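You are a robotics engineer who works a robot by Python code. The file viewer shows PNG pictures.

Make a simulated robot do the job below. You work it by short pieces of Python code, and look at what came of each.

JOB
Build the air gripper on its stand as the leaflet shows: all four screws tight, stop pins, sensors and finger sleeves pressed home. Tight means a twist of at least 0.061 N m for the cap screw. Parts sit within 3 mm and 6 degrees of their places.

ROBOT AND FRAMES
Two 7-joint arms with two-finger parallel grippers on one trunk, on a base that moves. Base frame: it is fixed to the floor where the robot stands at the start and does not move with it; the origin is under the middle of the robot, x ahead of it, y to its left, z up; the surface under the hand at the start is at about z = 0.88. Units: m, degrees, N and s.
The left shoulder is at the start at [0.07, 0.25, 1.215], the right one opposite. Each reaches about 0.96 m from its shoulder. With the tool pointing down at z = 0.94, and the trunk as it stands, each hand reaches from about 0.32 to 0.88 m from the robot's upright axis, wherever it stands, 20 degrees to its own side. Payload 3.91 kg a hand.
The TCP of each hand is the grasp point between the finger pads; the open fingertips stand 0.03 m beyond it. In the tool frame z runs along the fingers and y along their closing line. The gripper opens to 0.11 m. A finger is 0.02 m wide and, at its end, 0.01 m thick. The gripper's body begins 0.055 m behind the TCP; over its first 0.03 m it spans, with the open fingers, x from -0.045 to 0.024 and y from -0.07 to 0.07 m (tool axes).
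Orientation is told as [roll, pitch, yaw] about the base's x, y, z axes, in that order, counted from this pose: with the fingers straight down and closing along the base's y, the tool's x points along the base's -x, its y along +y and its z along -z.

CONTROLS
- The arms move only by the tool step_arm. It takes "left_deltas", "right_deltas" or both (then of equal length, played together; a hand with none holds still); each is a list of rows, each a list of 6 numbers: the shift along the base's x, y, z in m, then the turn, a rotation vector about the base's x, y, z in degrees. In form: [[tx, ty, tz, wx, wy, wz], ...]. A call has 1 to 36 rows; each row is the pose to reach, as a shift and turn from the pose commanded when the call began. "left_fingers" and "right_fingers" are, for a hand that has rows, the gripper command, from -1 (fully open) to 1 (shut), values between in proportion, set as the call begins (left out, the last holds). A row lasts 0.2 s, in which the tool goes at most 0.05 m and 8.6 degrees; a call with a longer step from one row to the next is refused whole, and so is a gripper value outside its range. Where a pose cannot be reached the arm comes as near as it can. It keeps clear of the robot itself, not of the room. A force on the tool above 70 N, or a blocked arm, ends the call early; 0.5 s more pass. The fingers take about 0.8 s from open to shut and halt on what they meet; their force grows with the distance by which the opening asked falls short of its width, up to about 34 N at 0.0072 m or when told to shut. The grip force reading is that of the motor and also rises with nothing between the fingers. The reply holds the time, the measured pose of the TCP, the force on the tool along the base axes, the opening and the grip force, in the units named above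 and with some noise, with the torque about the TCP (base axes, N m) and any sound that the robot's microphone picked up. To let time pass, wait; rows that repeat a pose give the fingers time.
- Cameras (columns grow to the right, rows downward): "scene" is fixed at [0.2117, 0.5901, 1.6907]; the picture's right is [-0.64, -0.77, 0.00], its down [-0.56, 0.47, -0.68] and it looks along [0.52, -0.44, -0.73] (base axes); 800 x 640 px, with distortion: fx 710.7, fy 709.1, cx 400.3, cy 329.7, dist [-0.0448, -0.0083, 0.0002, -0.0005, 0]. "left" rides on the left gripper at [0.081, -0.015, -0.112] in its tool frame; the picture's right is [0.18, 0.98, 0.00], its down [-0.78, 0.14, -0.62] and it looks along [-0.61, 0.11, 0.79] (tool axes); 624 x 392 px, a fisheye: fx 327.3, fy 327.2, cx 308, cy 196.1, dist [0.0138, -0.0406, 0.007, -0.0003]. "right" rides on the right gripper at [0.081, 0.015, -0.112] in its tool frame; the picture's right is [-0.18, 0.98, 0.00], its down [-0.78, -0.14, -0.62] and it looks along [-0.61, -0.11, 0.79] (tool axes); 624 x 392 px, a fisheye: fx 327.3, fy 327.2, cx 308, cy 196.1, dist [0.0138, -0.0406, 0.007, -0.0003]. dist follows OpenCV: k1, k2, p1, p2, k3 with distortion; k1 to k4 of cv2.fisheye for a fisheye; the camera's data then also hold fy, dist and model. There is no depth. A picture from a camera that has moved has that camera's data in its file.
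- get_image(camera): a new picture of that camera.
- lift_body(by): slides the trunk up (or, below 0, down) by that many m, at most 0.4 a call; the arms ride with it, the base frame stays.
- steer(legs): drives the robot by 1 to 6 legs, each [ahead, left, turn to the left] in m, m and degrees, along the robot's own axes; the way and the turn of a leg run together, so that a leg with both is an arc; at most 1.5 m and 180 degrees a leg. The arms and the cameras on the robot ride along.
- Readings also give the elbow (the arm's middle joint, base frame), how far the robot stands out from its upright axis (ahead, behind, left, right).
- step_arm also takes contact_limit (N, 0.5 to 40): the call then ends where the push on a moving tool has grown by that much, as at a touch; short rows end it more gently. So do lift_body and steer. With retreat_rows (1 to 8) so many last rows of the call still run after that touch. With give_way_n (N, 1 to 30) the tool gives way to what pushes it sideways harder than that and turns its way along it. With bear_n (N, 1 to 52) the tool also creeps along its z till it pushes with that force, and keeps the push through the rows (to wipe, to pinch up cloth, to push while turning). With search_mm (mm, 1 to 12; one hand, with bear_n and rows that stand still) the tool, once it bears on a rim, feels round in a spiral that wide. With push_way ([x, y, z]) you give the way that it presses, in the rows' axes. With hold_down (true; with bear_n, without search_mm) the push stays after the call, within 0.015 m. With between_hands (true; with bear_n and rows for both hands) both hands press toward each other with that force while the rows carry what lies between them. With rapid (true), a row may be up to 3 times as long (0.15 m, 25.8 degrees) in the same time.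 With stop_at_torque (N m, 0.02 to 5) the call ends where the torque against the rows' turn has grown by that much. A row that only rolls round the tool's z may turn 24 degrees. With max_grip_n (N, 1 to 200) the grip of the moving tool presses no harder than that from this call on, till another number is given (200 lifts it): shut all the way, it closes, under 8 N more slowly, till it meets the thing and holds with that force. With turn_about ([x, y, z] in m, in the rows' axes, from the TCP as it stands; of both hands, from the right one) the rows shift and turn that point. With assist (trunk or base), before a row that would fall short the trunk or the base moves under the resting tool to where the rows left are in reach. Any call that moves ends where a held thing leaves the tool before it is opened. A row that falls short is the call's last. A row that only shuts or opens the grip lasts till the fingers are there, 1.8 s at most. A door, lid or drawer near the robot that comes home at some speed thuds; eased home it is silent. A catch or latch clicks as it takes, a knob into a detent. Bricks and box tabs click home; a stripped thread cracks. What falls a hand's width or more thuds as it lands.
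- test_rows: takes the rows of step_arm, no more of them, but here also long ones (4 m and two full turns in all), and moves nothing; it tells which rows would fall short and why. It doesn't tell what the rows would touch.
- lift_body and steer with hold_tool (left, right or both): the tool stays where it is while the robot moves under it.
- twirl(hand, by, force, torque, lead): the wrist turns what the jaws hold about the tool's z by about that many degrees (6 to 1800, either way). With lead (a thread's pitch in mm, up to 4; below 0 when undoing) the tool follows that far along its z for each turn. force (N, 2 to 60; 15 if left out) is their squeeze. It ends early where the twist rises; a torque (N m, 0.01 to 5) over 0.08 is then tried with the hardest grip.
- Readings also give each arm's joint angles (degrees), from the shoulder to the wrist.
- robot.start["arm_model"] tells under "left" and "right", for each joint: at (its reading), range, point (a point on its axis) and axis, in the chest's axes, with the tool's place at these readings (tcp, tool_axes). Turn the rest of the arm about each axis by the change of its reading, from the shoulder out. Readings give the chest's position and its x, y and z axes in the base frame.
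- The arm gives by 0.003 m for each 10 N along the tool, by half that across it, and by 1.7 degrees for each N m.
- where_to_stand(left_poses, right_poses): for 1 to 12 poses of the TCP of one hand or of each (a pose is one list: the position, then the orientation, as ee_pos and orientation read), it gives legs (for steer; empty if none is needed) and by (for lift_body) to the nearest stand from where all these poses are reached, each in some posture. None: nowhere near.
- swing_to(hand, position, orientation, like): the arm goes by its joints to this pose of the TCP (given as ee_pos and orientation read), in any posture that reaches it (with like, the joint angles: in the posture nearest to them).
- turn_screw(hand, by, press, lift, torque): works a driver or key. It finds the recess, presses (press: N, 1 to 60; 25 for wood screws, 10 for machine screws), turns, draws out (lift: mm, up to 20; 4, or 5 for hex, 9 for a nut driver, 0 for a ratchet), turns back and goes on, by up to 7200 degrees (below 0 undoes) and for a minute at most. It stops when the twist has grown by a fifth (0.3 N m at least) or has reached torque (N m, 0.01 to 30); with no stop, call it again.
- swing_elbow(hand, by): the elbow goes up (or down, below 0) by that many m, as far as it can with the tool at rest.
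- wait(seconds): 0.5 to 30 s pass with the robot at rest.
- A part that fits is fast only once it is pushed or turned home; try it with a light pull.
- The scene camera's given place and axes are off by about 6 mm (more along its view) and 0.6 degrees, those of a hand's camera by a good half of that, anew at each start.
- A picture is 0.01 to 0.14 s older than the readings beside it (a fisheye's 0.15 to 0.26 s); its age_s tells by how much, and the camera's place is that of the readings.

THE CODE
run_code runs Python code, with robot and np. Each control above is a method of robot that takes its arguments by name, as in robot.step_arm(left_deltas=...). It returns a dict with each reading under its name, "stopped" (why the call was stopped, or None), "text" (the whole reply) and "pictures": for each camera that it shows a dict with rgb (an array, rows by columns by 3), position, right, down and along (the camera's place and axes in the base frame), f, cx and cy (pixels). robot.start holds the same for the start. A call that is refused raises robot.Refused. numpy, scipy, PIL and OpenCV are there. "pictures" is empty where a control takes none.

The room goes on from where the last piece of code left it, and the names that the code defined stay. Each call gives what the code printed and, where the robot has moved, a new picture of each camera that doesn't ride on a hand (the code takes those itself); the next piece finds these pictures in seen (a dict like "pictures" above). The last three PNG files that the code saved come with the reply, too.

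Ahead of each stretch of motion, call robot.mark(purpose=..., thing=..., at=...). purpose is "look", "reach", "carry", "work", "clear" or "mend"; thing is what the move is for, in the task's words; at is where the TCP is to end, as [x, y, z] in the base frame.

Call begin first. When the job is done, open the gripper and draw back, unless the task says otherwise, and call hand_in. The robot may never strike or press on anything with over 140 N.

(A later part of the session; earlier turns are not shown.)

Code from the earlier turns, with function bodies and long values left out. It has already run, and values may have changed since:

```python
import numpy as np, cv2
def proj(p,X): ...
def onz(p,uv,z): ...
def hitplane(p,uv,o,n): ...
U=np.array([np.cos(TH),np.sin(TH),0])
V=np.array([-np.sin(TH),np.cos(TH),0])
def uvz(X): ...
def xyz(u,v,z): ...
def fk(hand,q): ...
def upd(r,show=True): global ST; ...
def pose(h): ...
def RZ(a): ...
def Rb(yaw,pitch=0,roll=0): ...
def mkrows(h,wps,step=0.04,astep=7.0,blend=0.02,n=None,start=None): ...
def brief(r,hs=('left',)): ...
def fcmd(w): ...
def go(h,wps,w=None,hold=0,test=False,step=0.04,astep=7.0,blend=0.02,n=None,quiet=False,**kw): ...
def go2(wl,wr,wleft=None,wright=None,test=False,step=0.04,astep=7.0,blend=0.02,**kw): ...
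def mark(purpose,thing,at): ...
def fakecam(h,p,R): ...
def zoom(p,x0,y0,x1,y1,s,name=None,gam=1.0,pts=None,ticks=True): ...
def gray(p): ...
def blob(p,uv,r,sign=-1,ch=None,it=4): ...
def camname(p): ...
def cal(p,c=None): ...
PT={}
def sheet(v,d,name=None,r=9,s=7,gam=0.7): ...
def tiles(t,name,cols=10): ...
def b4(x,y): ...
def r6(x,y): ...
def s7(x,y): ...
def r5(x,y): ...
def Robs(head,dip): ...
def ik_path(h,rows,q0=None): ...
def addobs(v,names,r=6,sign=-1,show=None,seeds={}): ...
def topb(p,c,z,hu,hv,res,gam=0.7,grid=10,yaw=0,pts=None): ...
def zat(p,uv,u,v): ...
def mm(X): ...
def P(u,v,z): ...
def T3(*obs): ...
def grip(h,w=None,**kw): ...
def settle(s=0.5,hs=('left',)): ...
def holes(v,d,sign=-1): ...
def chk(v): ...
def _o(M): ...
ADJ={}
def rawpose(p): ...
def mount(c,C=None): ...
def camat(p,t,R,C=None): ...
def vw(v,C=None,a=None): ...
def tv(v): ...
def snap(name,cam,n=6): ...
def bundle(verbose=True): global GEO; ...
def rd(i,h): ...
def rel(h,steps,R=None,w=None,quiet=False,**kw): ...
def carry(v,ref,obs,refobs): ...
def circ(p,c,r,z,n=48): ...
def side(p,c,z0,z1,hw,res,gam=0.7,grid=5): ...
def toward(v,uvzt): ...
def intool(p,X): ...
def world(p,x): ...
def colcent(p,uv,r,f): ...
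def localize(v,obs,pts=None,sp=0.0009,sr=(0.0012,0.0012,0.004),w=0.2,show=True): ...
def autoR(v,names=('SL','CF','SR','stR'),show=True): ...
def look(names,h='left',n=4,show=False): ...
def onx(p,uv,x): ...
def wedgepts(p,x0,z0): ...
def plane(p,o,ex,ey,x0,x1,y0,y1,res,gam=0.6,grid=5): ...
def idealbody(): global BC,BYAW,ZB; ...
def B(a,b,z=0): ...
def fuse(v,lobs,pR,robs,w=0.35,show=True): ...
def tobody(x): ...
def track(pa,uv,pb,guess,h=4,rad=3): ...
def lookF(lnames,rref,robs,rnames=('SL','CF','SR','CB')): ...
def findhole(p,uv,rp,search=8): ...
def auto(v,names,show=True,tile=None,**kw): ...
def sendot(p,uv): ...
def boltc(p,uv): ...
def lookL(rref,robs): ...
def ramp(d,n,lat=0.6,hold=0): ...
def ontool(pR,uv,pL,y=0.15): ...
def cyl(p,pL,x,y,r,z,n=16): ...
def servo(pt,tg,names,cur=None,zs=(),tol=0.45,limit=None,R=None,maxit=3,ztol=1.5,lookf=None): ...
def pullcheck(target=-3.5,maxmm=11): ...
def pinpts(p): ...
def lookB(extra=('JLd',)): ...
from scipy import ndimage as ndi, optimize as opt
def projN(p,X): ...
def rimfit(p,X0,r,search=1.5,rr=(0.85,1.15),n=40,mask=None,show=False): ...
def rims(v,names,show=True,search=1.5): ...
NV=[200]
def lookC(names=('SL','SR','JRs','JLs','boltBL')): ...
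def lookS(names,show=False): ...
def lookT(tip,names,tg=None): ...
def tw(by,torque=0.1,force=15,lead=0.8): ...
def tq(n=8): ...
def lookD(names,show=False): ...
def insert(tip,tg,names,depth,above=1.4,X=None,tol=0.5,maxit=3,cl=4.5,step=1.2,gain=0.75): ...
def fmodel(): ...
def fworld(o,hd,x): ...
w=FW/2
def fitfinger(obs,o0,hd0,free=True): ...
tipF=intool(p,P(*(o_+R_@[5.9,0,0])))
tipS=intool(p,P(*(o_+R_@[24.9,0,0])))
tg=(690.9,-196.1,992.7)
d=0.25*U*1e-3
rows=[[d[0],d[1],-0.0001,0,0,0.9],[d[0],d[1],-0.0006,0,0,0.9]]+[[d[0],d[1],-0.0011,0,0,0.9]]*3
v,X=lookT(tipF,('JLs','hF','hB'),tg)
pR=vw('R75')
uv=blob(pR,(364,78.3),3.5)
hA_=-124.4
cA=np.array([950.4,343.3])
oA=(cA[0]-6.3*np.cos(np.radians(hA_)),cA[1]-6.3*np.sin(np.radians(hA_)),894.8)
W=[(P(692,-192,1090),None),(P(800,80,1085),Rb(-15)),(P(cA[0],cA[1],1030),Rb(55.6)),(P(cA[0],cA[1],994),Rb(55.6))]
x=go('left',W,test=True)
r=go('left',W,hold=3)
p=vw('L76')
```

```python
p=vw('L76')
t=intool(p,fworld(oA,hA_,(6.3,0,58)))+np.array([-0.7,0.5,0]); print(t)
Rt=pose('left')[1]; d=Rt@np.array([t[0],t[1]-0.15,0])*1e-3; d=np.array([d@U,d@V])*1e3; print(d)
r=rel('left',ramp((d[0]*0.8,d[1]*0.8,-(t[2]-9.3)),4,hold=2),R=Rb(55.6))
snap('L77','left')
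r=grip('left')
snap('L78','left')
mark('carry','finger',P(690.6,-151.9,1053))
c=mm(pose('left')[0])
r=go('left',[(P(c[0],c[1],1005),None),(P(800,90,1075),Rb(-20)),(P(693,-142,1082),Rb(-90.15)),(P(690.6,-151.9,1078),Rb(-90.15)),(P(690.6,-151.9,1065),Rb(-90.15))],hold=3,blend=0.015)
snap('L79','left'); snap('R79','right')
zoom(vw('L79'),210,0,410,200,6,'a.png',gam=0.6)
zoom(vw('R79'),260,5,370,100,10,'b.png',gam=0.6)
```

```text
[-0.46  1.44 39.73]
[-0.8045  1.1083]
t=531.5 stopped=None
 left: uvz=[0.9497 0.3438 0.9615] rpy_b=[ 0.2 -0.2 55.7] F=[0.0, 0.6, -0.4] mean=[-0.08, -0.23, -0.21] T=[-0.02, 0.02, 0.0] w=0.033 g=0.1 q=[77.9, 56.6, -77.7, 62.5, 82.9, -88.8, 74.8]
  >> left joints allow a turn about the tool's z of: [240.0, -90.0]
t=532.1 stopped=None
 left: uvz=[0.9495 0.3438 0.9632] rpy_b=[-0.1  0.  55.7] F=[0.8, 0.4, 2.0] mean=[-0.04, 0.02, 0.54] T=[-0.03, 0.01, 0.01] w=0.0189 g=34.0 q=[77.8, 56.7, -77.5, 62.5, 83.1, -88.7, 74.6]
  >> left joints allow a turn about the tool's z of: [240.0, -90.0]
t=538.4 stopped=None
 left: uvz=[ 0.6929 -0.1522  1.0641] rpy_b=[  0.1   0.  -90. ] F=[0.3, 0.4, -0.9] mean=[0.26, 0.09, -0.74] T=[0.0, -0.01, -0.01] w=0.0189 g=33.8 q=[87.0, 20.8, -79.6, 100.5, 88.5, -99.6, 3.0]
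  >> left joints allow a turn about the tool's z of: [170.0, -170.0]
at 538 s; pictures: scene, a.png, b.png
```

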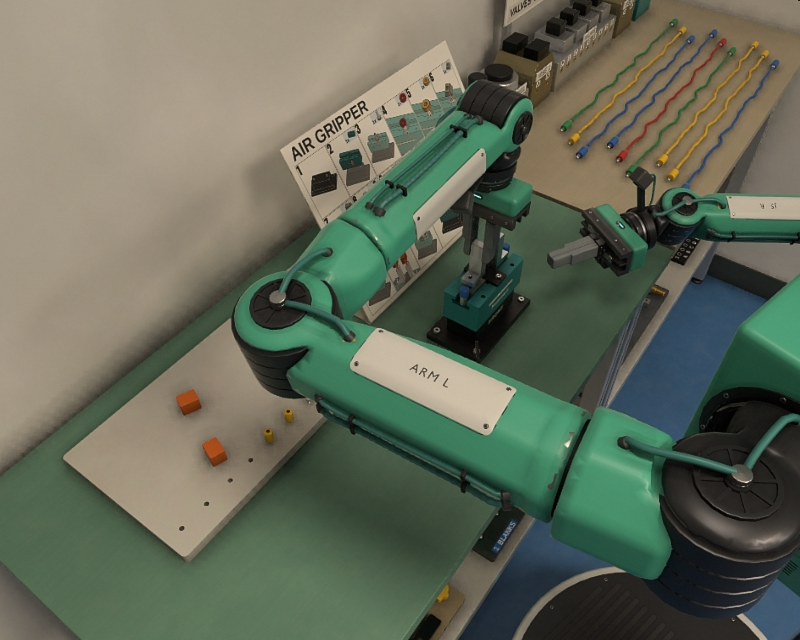

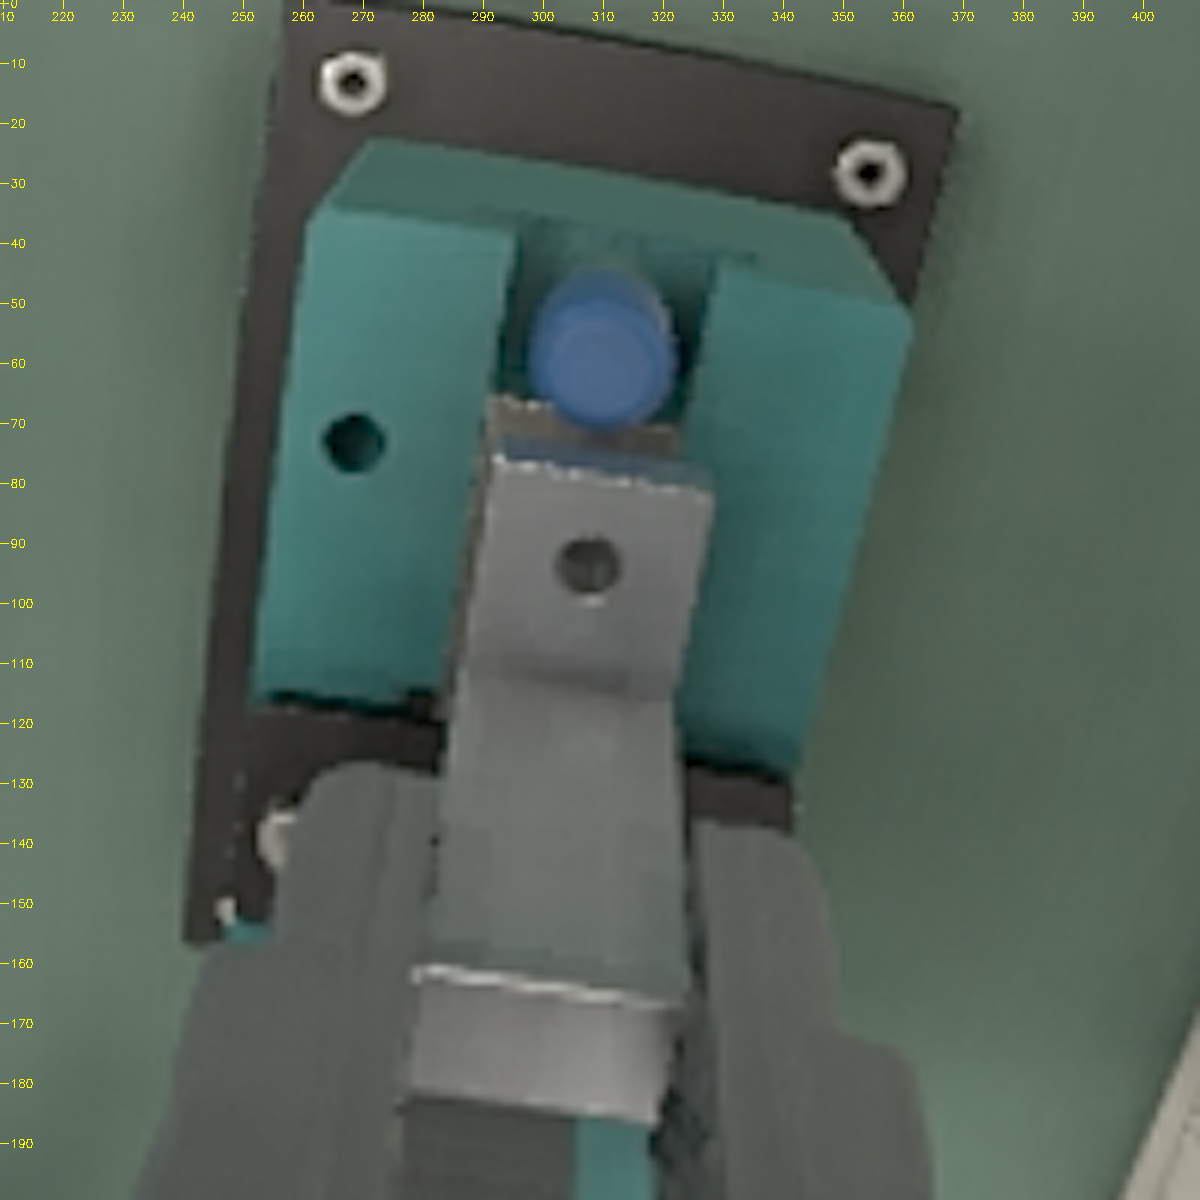

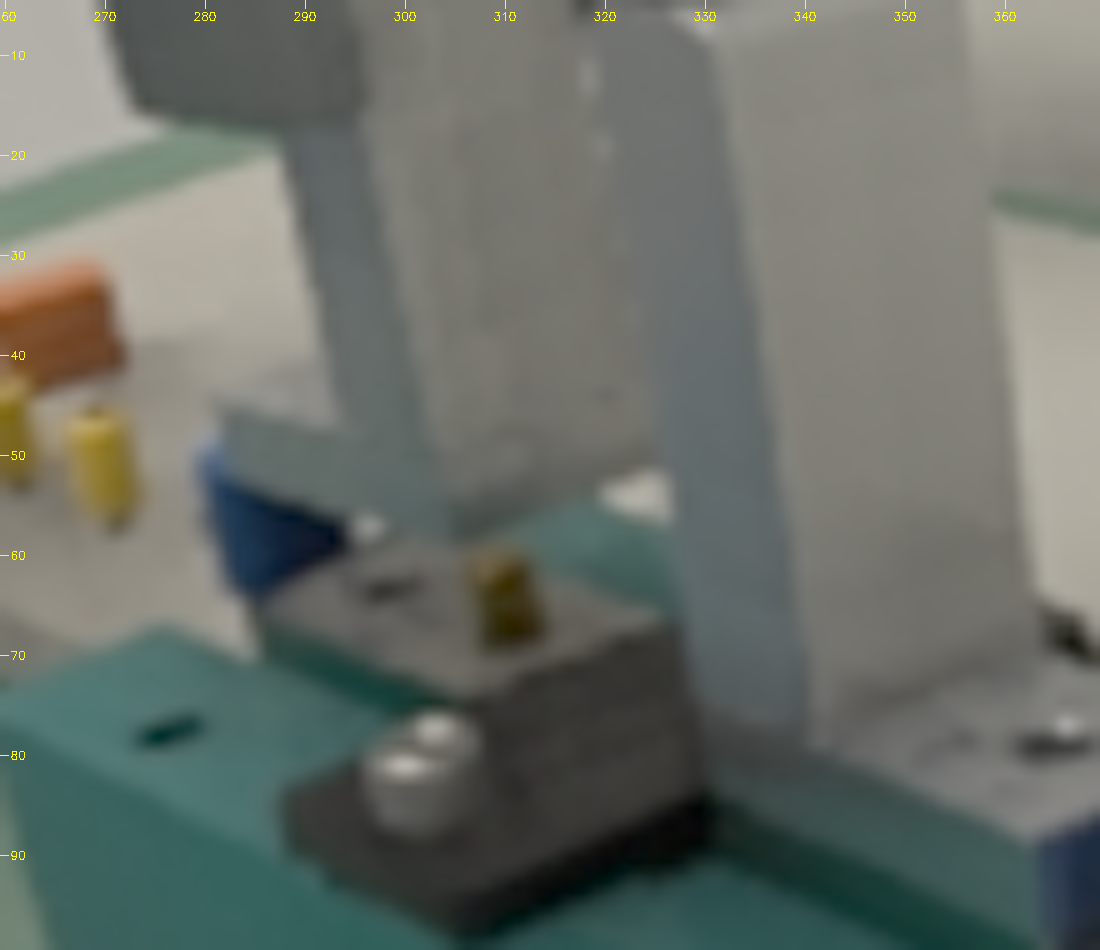

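```python
o=rims('L79',('SL','boltFL','boltBL'))
p=vw('L79'); autoR('R79',('SL','SR')); pR=vw('R79')
hh=rimfit(p,onz(p,(307.6,93.6),1.005),2.8,search=0.6)[0]
obs=[('L79',(24.9,0,8),hh),('L79',(33.9,w,8),(291.7,75.3)),('L79',(33.9,-w,8),(328.3,81.7)),('L79',(1.5,w,58),(276.7,181.5)),('L79',(1.5,-w,58),(319,187)),
('R79',(0,w,0),(304.7,58.5)),('R79',(33.9,w,8),(280.7,44.7))]
o_,R_=fitfinger(obs,(692,-158,997),90)
print('dowel hole',(o_+R_@[5.9,0,0]).round(2),'screw hole',(o_+R_@[24.9,0,0]).round(2))
print('jaw screw hole',blob(pR,(298.2,63.6),3),proj(pR,PT['JLs']),'jaw rear',tobody(mm(onz(p,(296,66),0.9857))),tobody(mm(onz(p,(290.7,65.2),0.9857))))
M=[P(*(o_+R_@x)) for x in fmodel()]
zoom(pR,270,25,335,80,16,'b.png',gam=0.6,pts=[proj(pR,x) for x in M]+list(circ(pR,(690.6,-152.3),3,985.7,n=16))+list(circ(pR,(690.6,-152.3),3,991.7,n=16)))
zoom(p,265,55,345,195,8,'a.png',gam=0.6,pts=[proj(p,x) for x in M])
```

```text
L79 adj [-0.   0.8  1.4] [0.05 0.05 0.03] res {'SL': [0.14, 0.13], 'boltFL': [-0.3, -0.29], 'boltBL': [0.06, 0.03]} tcp [ 691.9 -150.9 1065.3] rpy [  0.17   0.08 -90.01]
R79 adj [-1.   0.2 -0.8] [ 0.02  0.   -0.08] res {'SL': [0.12, -0.22], 'SR': [-0.12, 0.19]} tcp [ 606.3 -274.9  991. ] rpy [  -0.15   84.12 -123.08]
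origin [ 692.84 -157.38  997.1 ] tilt [-0.7 -1.1] heading 91.63
[[-0.0, 0.3], [0.3, 1.1], [0.0, 0.1], [-0.1, -0.6], [0.3, -0.5], [0.1, 1.1], [-1.1, -1.4]]
dowel hole [ 692.67 -151.48  997.21] screw hole [ 692.13 -132.49  997.57]
jaw screw hole [298.3862  63.6264] [298.8284  63.2158] jaw rear [-7.09 50.77  4.85] [-10.29  50.66   4.85]
at 538 s; pictures: b.png, a.png
```

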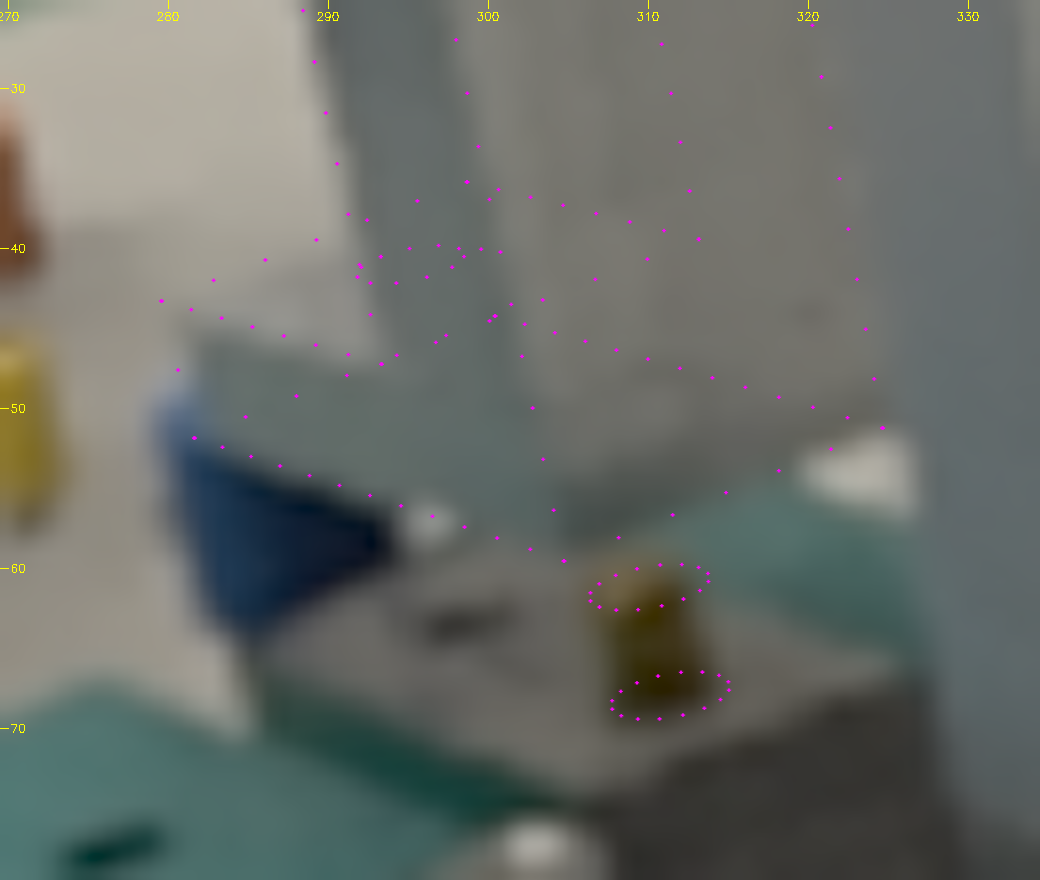

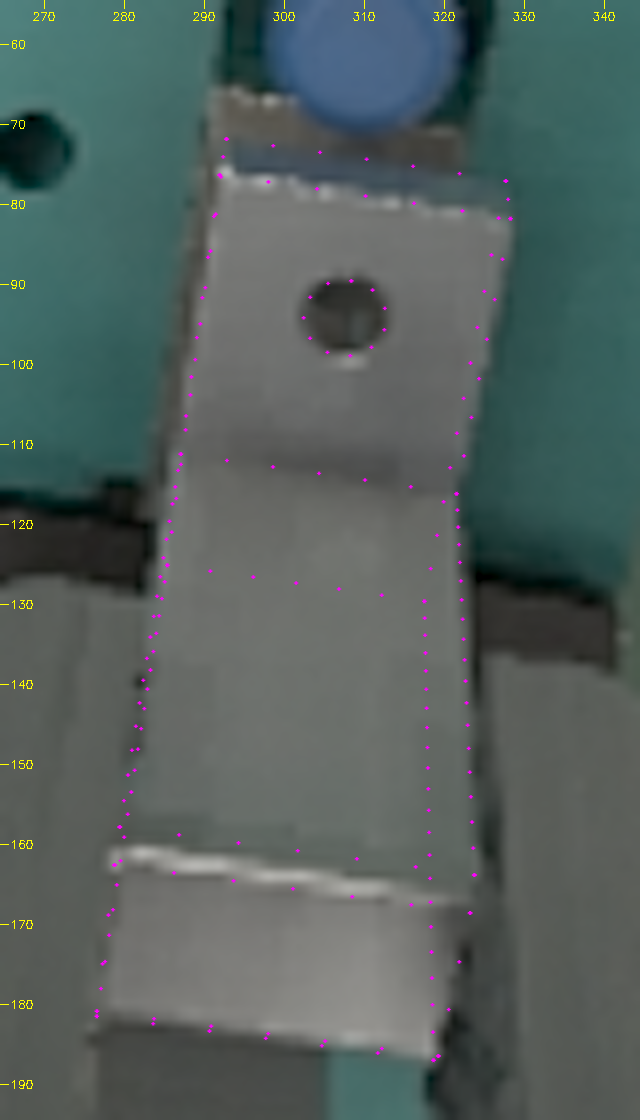

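```python
def fitheld(obs,sgn,v0):
    p0=vw(v0)
    def tool(a,x):
        th=np.radians(a[2]); x=np.array(x,float)
        xx=(x[0]-6.3)*np.cos(th)-(x[2]-47)*np.sin(th); zz=(x[0]-6.3)*np.sin(th)+(x[2]-47)*np.cos(th)
        return np.array([a[0]+sgn*xx,a[3]-sgn*x[1],a[1]-47-zz])
    def res(a):
        e=[]
        for v,x,uv in obs: e+=list(proj(vw(v),world(p0,tool(a,x)))-uv)
        return np.array(e+[a[2]*0.7,(a[3]-0.12)*3])
    s=opt.least_squares(res,[0,67.8,0,0.12],jac=lambda a:np.array([(res(a+d)-res(a-d))/0.02 for d in np.eye(4)*0.01]).T)
    print(s.x.round(2),s.fun[:-2].reshape(-1,2).round(1).tolist())
    return lambda x:tool(s.x,x)
obs[2]=('L79',(33.9,-w,8),(328.6,82.2)); obs[1]=('L79',(33.9,w,8),(291.7,76.2))
obs[6]=('R79',(33.9,w,8),(280.9,44.6))
ft=fitheld(obs,1,'L79')
tipF=ft((5.9,0,0)); tipS=ft((24.9,0,0)); print(tipF,tipS,mm(world(p,tipF)),mm(world(p,tipS)))
M=[world(p,ft(x)) for x in fmodel()]
zoom(pR,270,25,335,80,16,'b.png',gam=0.6,pts=[proj(pR,x) for x in M])
for n in('L73','L238'):
    print(n,[np.round(tobody(rimfit(vw(n),PT['JLs'],2.6)[1]),2)])
```

```text
[-1.18 68.07  0.53  0.11] [[0.0, 0.9], [0.9, 0.4], [0.1, 0.7], [-0.3, -1.0], [-0.0, -0.2], [-0.6, 1.2], [-0.9, -1.3]]
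[-1.1504  0.1074 68.0687] [17.8488  0.1074 67.8942] [ 692.2 -151.9  997.3] [ 692.2 -132.9  997.5]
L73 [array([-0.02, 40.82,  4.85])]
L238 [array([-0.11, 40.75,  4.85])]
at 538 s; pictures: b.png
```

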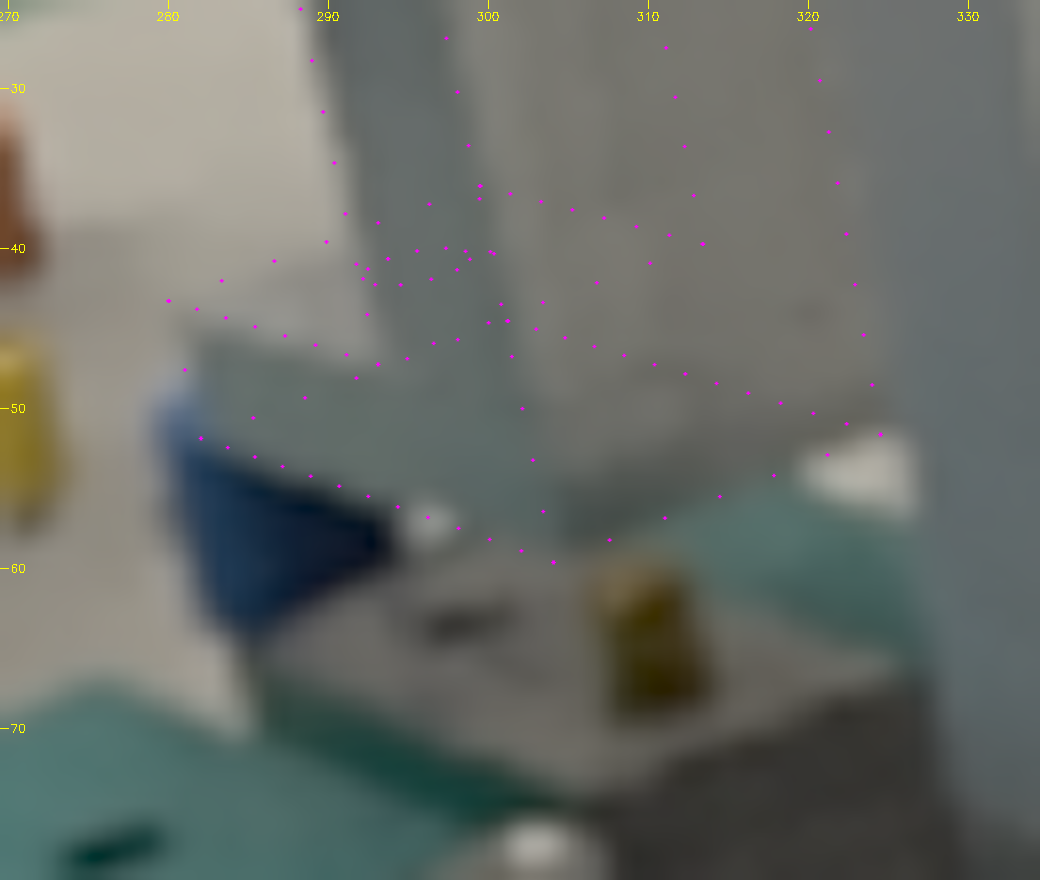

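```python
tipF=np.array([-0.85,0.11,67.9]); tipS=np.array([18.15,0.11,67.8])
tg=(690.5,-152.4,992.7); names=('SL','boltFL','boltBL')
X=insert(tipF,tg,names,8.2,X=mm(world(vw('L79'),tipF)),gain=0.8)
p=vw('L%d'%NV[0]); print('screw hole',mm(world(p,tipS)),rimfit(p,world(p,tipS-[0,0,7.6]),2.8)[1])
zoom(p,240,40,380,200,7,'a.png',gam=0.6)
snap('R80','right'); zoom(vw('R80'),260,25,370,100,10,'b.png',gam=0.6)
```

```text
L239 adj [1.4 0.5 0.5] [ 0.04  0.06 -0.03] res {'SL': [0.28, 0.14], 'boltFL': [-0.26, -0.35], 'boltBL': [-0.05, 0.07]} tcp [ 690.2 -150.5 1061.7] rpy [  0.14   0.04 -89.93]
tip [ 690.5 -151.3  993.8] to go [ 0.  -1.1 -1.1]
L240 adj [1.4 0.8 0.7] [0.04 0.07 0.  ] res {'SL': [0.34, 0.13], 'boltFL': [-0.44, -0.37], 'boltBL': [-0.01, 0.07]} tcp [ 689.9 -151.6 1061.9] rpy [  0.11   0.04 -89.92]
tip [ 690.1 -152.4  994. ] to go [ 0.4  0.  -1.3]
t=543.0 stopped=stopped in row 10 (left hand): the force on the tool changed by as much as was asked; the commanded pose now lies on the row's line, as far along as the tool got
 left: uvz=[ 0.6903 -0.1542  1.0546] rpy_b=[  0.   0. -90.] F=[0.4, -0.1, -0.3] mean=None T=[0.02, 0.0, 0.01] w=0.0189 g=34.3 q=[86.1, 20.6, -80.1, 100.6, 87.5, -99.0, 3.2]
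  >> left joints allow a turn about the tool's z of: [170.0, -170.0]
  >> stopped in row 10 (left hand): the force on the tool changed by as much as was asked; the commanded pose now lies on the row's line, as far along as the tool got
L241 adj [ 0.5  1.1 -0. ] [ 0.03  0.11 -0.03] res {'SL': [0.42, 0.09], 'boltFL': [-0.41, -0.37], 'boltBL': [-0.1, 0.11]} tcp [ 690.5 -152.6 1054.2] rpy [  0.17   0.13 -89.94]
tip [ 690.9 -153.3  986.3] to go [-0.4  0.9  6.4]
screw hole [ 690.8 -134.3  986.4] [ 690.7477 -134.2986  994.    ]
at 543 s; pictures: scene, a.png, b.png
```

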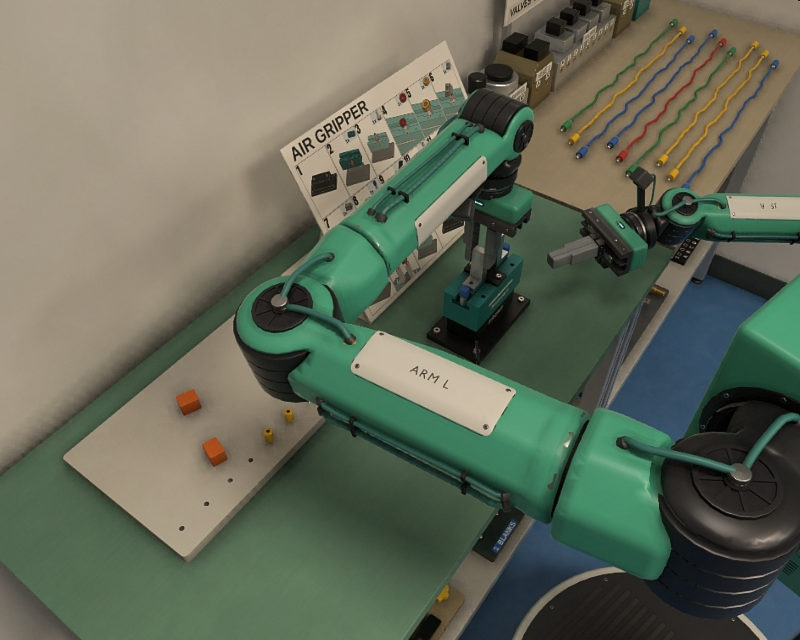

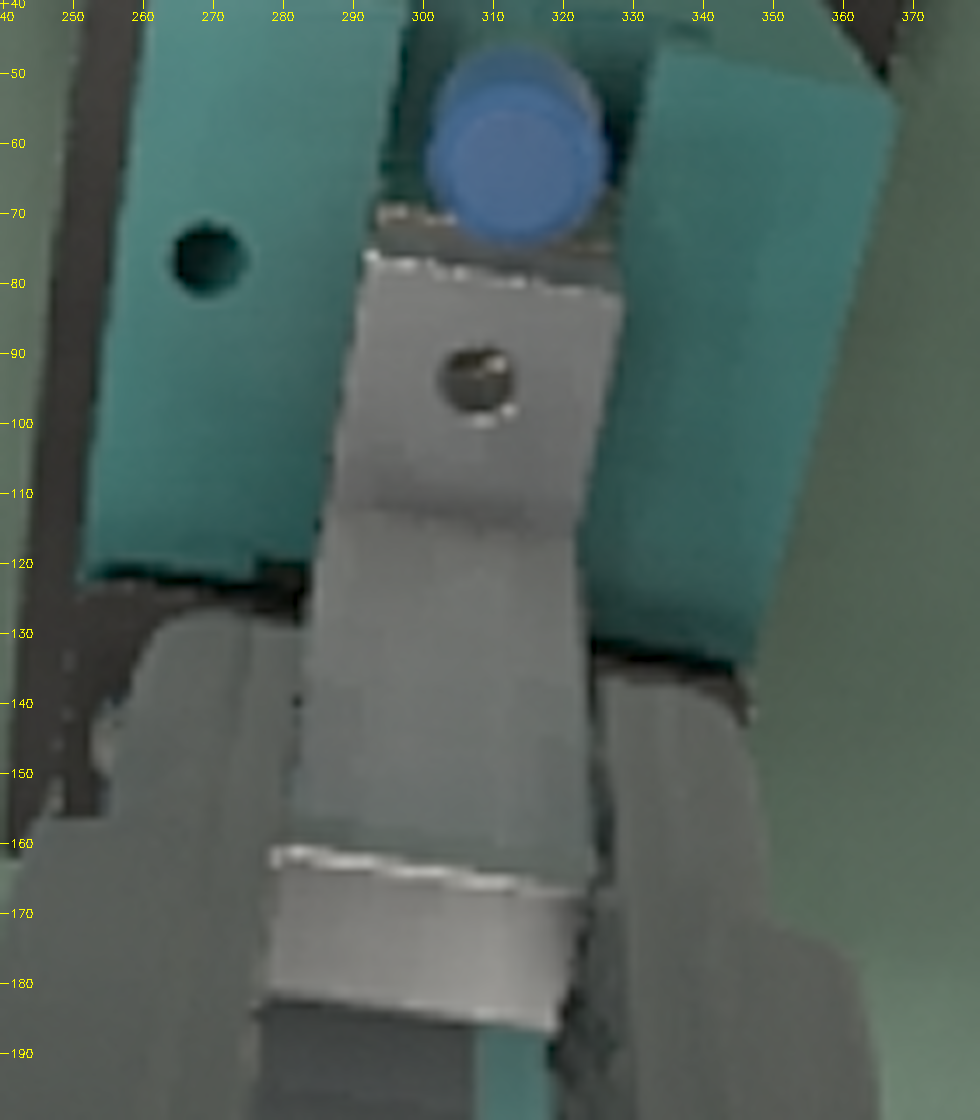

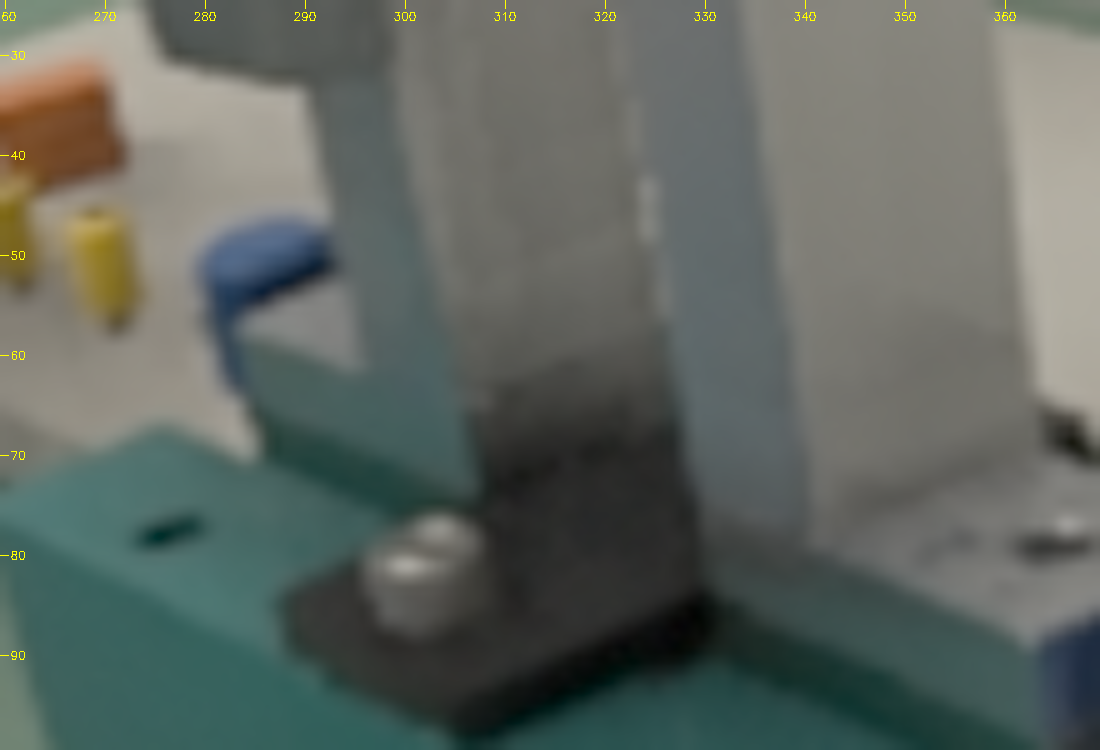

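```python
p=vw('L241')
print('jaw rear',tobody(mm(onz(p,(298,69.5),0.9857))),tobody(mm(onz(p,(293.5,68.7),0.9857))),tobody(mm(onz(p,(327.5,74),0.9857))))
print('foot end',tobody(mm(onz(p,(291.7,75.5),0.9933))),tobody(mm(onz(p,(328.8,81.8),0.9933))))
print(tobody(rimfit(p,P(690.7,-134.3,993.3),2.8)[1]))
a=topb(vw('L79'),(690.46,-130),985.7,16,14,0.05,gam=0.6,grid=5); b=topb(p,(690.46,-130),985.7,16,14,0.05,gam=0.6,grid=5)
tiles([a,b],'a.png',cols=2)
zoom(p,295,82,320,106,36,'b.png',gam=0.6,pts=list(circ(p,(690.5,-133.4),2.5,985.7,n=24)))
```

```text
jaw rear [-7.19 50.37  4.85] [-9.79 50.36  4.85] [ 9.31 50.81  4.85]
foot end [-10.09  48.66  12.45] [10.01 48.81 12.45]
[ 0.24 39.62 12.45]
at 543 s; pictures: a.png, b.png
```

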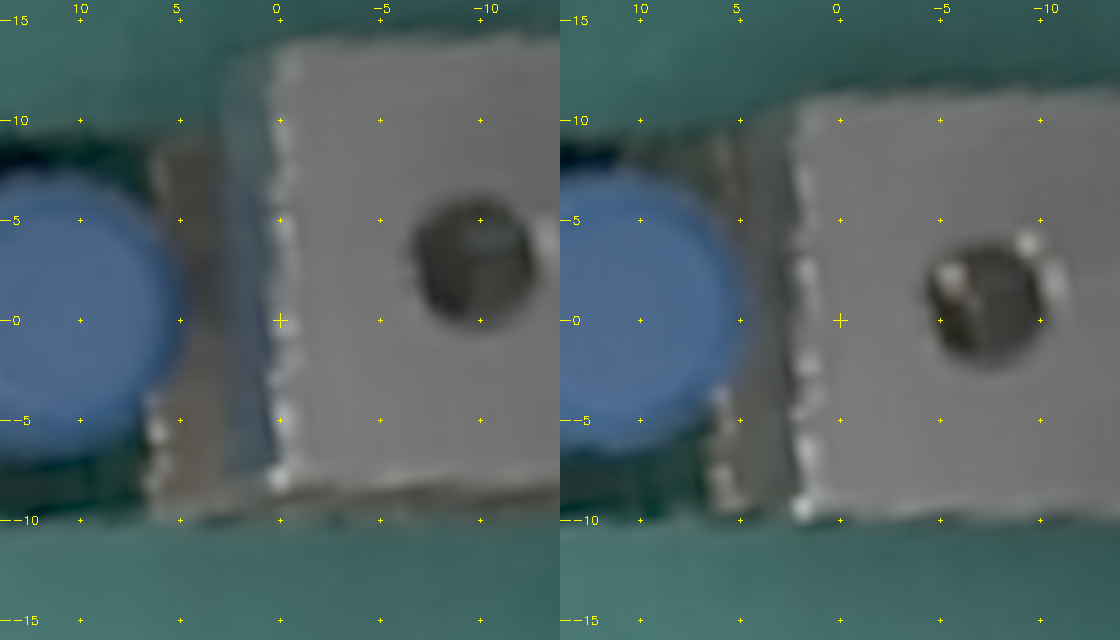

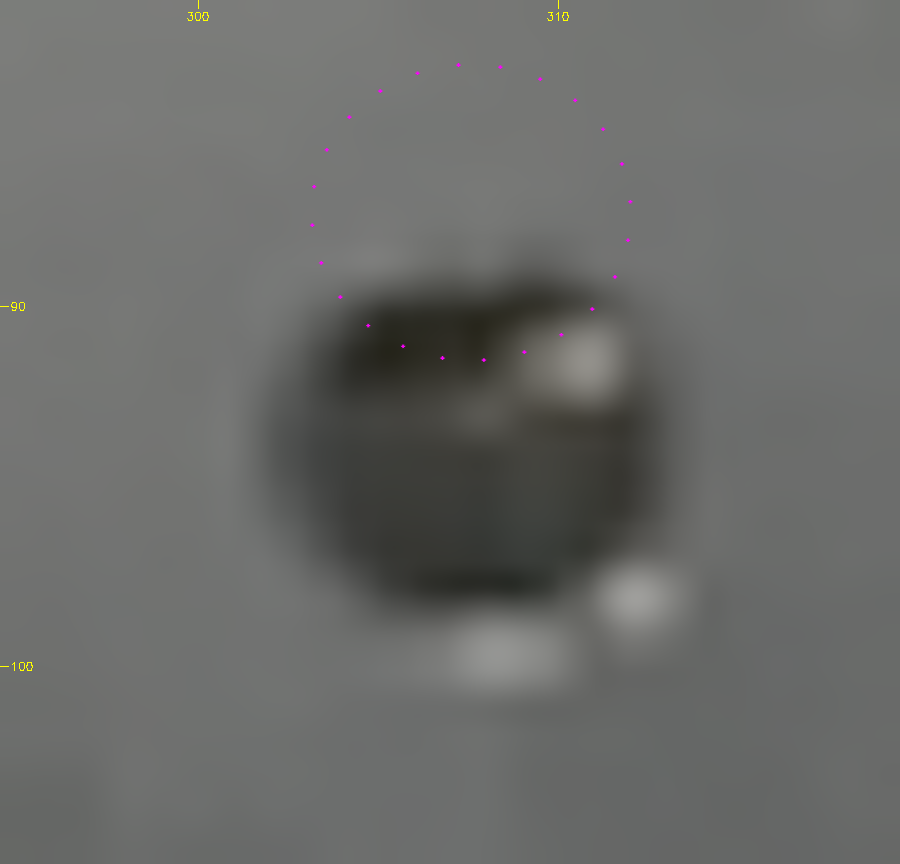

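```python
r=rel('left',[(-0.15,0.65,0.1),(-0.15,0.65,-0.2),(-0.15,0.65,-0.6),(-0.15,0.65,-0.6),(-0.15,0.65,-0.6)])
v,X=lookT(tipF,names,tg); p=vw(v)
print(tobody(rimfit(p,P(690.7,-133.8,993.3),2.8)[1]))
b=topb(p,(690.46,-130),985.7,16,14,0.05,gam=0.6,grid=5)
tiles([a,b],'a.png',cols=2)
```

```text
t=544.1 stopped=None
 left: uvz=[ 0.6903 -0.1524  1.0534] rpy_b=[  0.   0. -90.] F=[0.3, -0.3, -0.3] mean=[0.02, 0.66, -0.49] T=[0.02, -0.03, 0.02] w=0.0189 g=34.3 q=[86.1, 20.7, -80.1, 100.8, 87.5, -99.0, 3.3]
  >> left joints allow a turn about the tool's z of: [170.0, -170.0]
L242 adj [0.1 0.6 0.1] [ 0.03  0.11 -0.03] res {'SL': [0.36, 0.1], 'boltFL': [-0.38, -0.37], 'boltBL': [-0.1, 0.12]} tcp [ 690.  -152.  1053.7] rpy [  0.14   0.12 -89.93]
tip [ 690.2 -152.7  985.8] to go [0.3 0.3 6.9]
[-0.44 40.4  12.45]
at 544 s; pictures: scene, a.png
```

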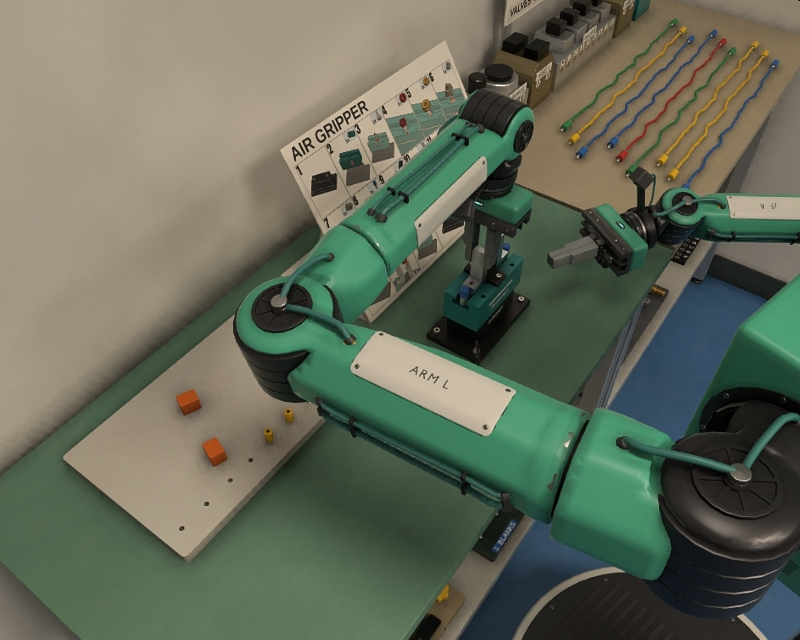

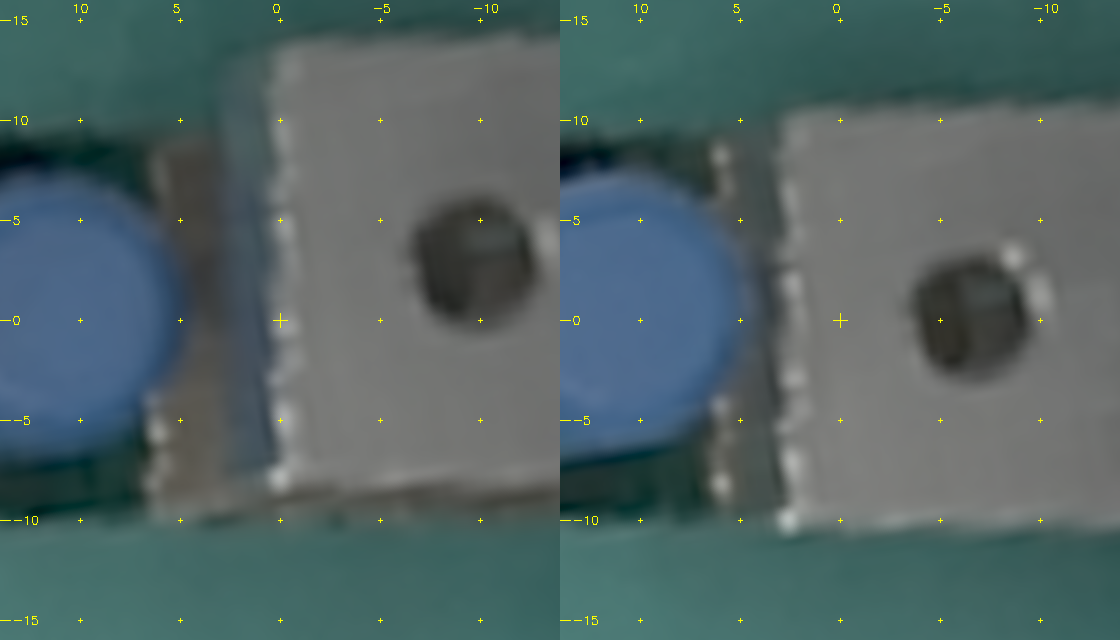

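```python
mark('clear','finger',P(690.5,-120,1065))
r=rel('left',[(0,0,0.2),(0,0,0.5),(0,3,4),(0,22,14)],w=0.032,quiet=True)
mark('reach','cap screw',P(795.2,69.4,931.5))
r=go('left',[(P(700,-100,1068),None),(P(782,45,1030),Rb(-90)),(P(795.2,69.4,985),Rb(-90)),(P(795.2,69.4,944),Rb(-90))],w=0.02,hold=3)
PT['sc1']=P(795.2,112.9,904.6)
v,t=lookS(('sc2','sc1'),show=True)
snap('R81','right'); zoom(vw('R81'),265,0,410,115,8,'b.png',gam=0.6)
```

```text
t=548.9 stopped=None
 left: uvz=[0.7941 0.0696 0.9427] rpy_b=[  0.1   0.1 -90.1] F=[0.0, 0.0, 0.3] mean=[0.03, 0.18, -0.03] T=[-0.06, -0.02, 0.03] w=0.0201 g=0.0 q=[75.8, 48.4, -82.0, 101.0, 80.0, -89.0, -24.2]
  >> left joints allow a turn about the tool's z of: [140.0, -200.0]
L243 adj [0.1 2.  7.5] [-0.   -0.    0.17] res {'sc2': [0.05, 0.33], 'sc1': [-0.04, -0.31]} tcp [794.2  71.5 949.3] rpy [  0.17   0.07 -89.74]
in tool [ 1.34  0.91 44.66]
at 549 s; pictures: scene, a.png, b.png
```

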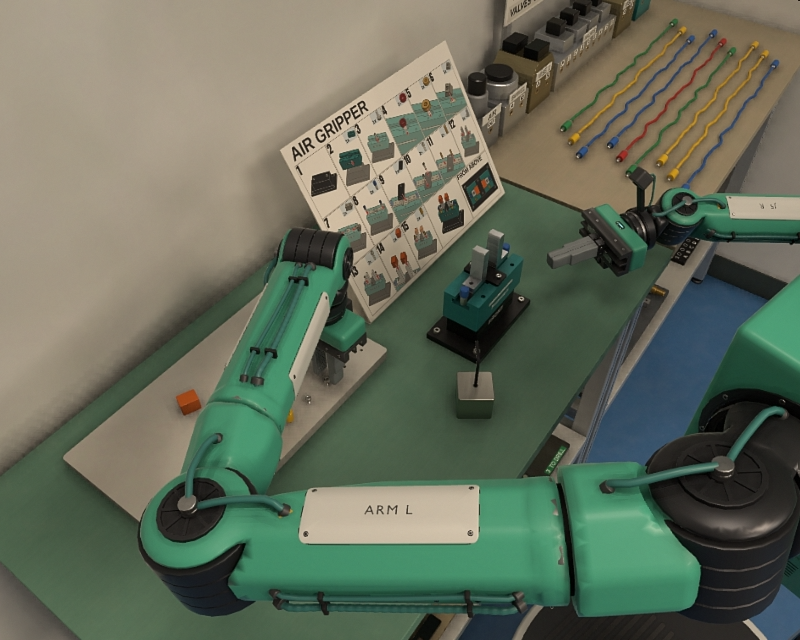

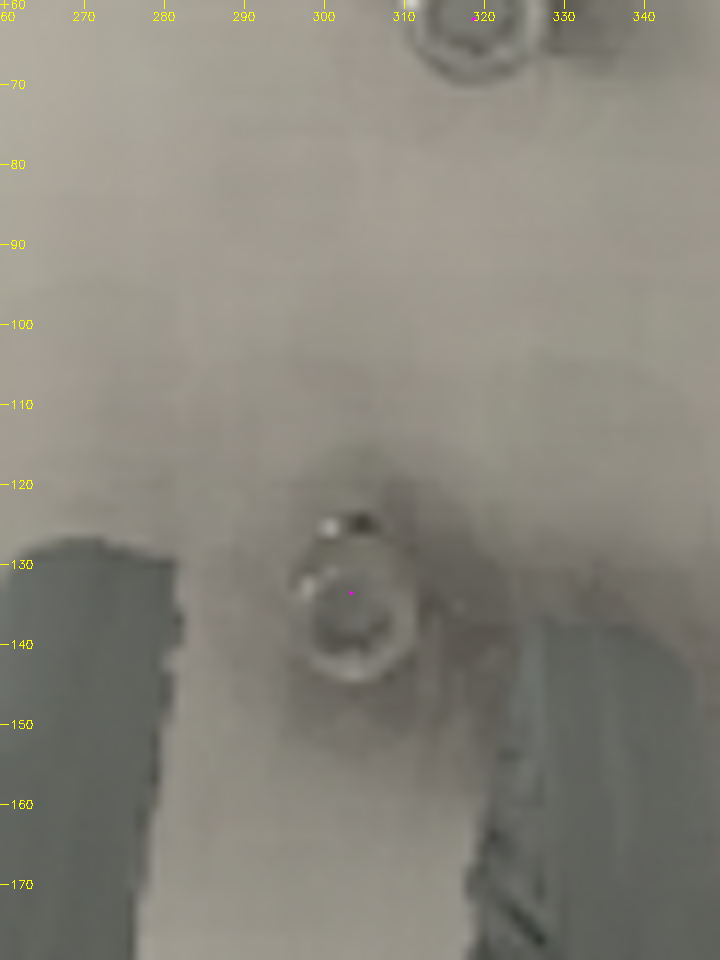

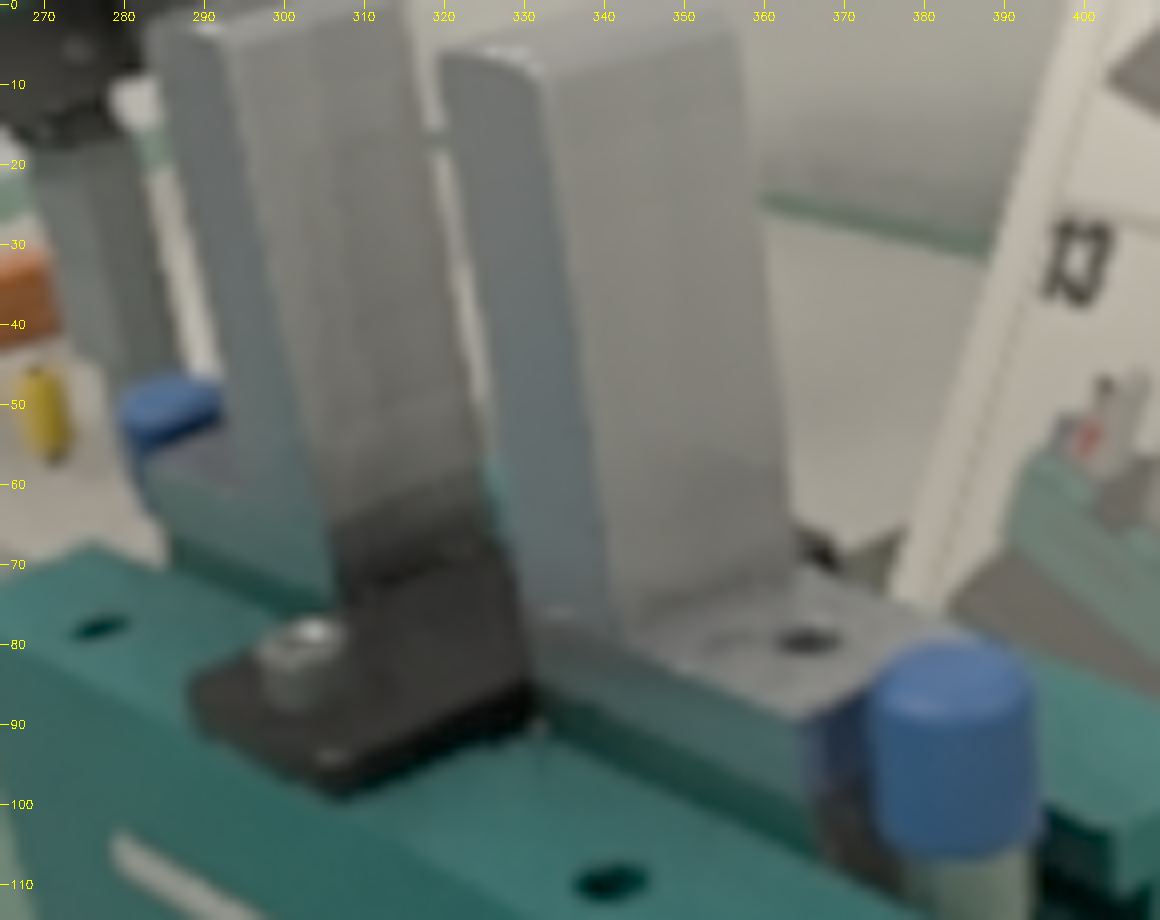

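```python
ADJ.pop('L243',None); p=vw('L243')
u2=rimfit(p,onz(p,(303.6,137.5),0.9046),4.1,search=0.3)[0]; u1=rimfit(p,onz(p,(318.6,61.8),0.9046),4.1,search=0.5)[0]; print(u2,u1)
localize('L243',{'sc2':u2,'sc1':u1}); t=intool(vw('L243'),PT['sc2']); print(t)
```

```text
[303.6287 137.087 ] [318.6864  61.8999]
L243 adj [0.3 0.5 1. ] [-0.  -0.  -0.2] res {'sc2': [-0.11, 0.08], 'sc1': [0.11, -0.08]} tcp [794.3  69.9 942.7] rpy [  0.17   0.08 -90.11]
[ 2.9   0.75 38.15]
at 549 s; pictures: none, as the robot has not moved
```

```python
r=rel('left',ramp((0.5,-0.4,-11.5),2,hold=3),quiet=True)
NV[0]+=1; v='L%d'%NV[0]; snap(v,'left'); p=vw(v)
o={k:rimfit(p,PT[k],4.1,search=1.5)[0] for k in('sc2','sc1')}; localize(v,o); t=intool(vw(v),PT['sc2']); print(v,t)
zoom(p,260,60,350,180,8,'c.png',gam=0.6,pts=list(o.values()))
if 25<t[2]<28 and 2<t[0]<5.5:
    r=grip('left')
    mark('carry','cap screw',P(690.8,-215-t[0],1028))
    c=mm(pose('left')[0]); vv=-215-t[0]
    r=go('left',[(P(c[0],c[1],950),None),(P(c[0],c[1],990),None),(P(745,-60,1108),Rb(-90)),(P(691,vv+6,1108),Rb(-90)),(P(690.8,vv-0.5,1098),Rb(-90)),(P(690.8,vv-0.5,1050),Rb(-90))],hold=3,blend=0.008)
    snap('L82','left'); snap('R82','right')
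    zoom(vw('L82'),200,0,420,200,5,'a.png',gam=0.6)
    zoom(vw('R82'),310,0,420,110,10,'b.png',gam=0.6)
```

```text
L244 adj [ 0.4 -0.5 -0.1] [ 0.   -0.   -0.07] res {'sc2': [-0.02, -0.03], 'sc1': [0.03, 0.03]} tcp [795.3  68.5 930.9] rpy [  0.07   0.07 -89.98]
L244 [ 4.4  -0.11 26.33]
t=550.6 stopped=None
 left: uvz=[0.7941 0.0683 0.9305] rpy_b=[  0.1   0.1 -90.1] F=[0.6, -0.7, 1.3] mean=[0.03, 0.17, 0.54] T=[0.02, 0.03, 0.0] w=0.007 g=33.3 q=[74.8, 48.2, -82.3, 100.5, 79.1, -88.1, -24.4]
  >> left joints allow a turn about the tool's z of: [140.0, -200.0]
t=554.7 stopped=None
 left: uvz=[ 0.6914 -0.221   1.0505] rpy_b=[ -0.3  -0.1 -90. ] F=[-0.7, 0.6, 0.0] mean=[-0.19, 0.11, -0.05] T=[0.0, -0.02, 0.0] w=0.007 g=33.6 q=[89.0, 11.6, -84.4, 90.7, 89.2, -95.2, 2.8]
  >> left joints allow a turn about the tool's z of: [170.0, -170.0]
at 555 s; pictures: scene, c.png, a.png, b.png
```

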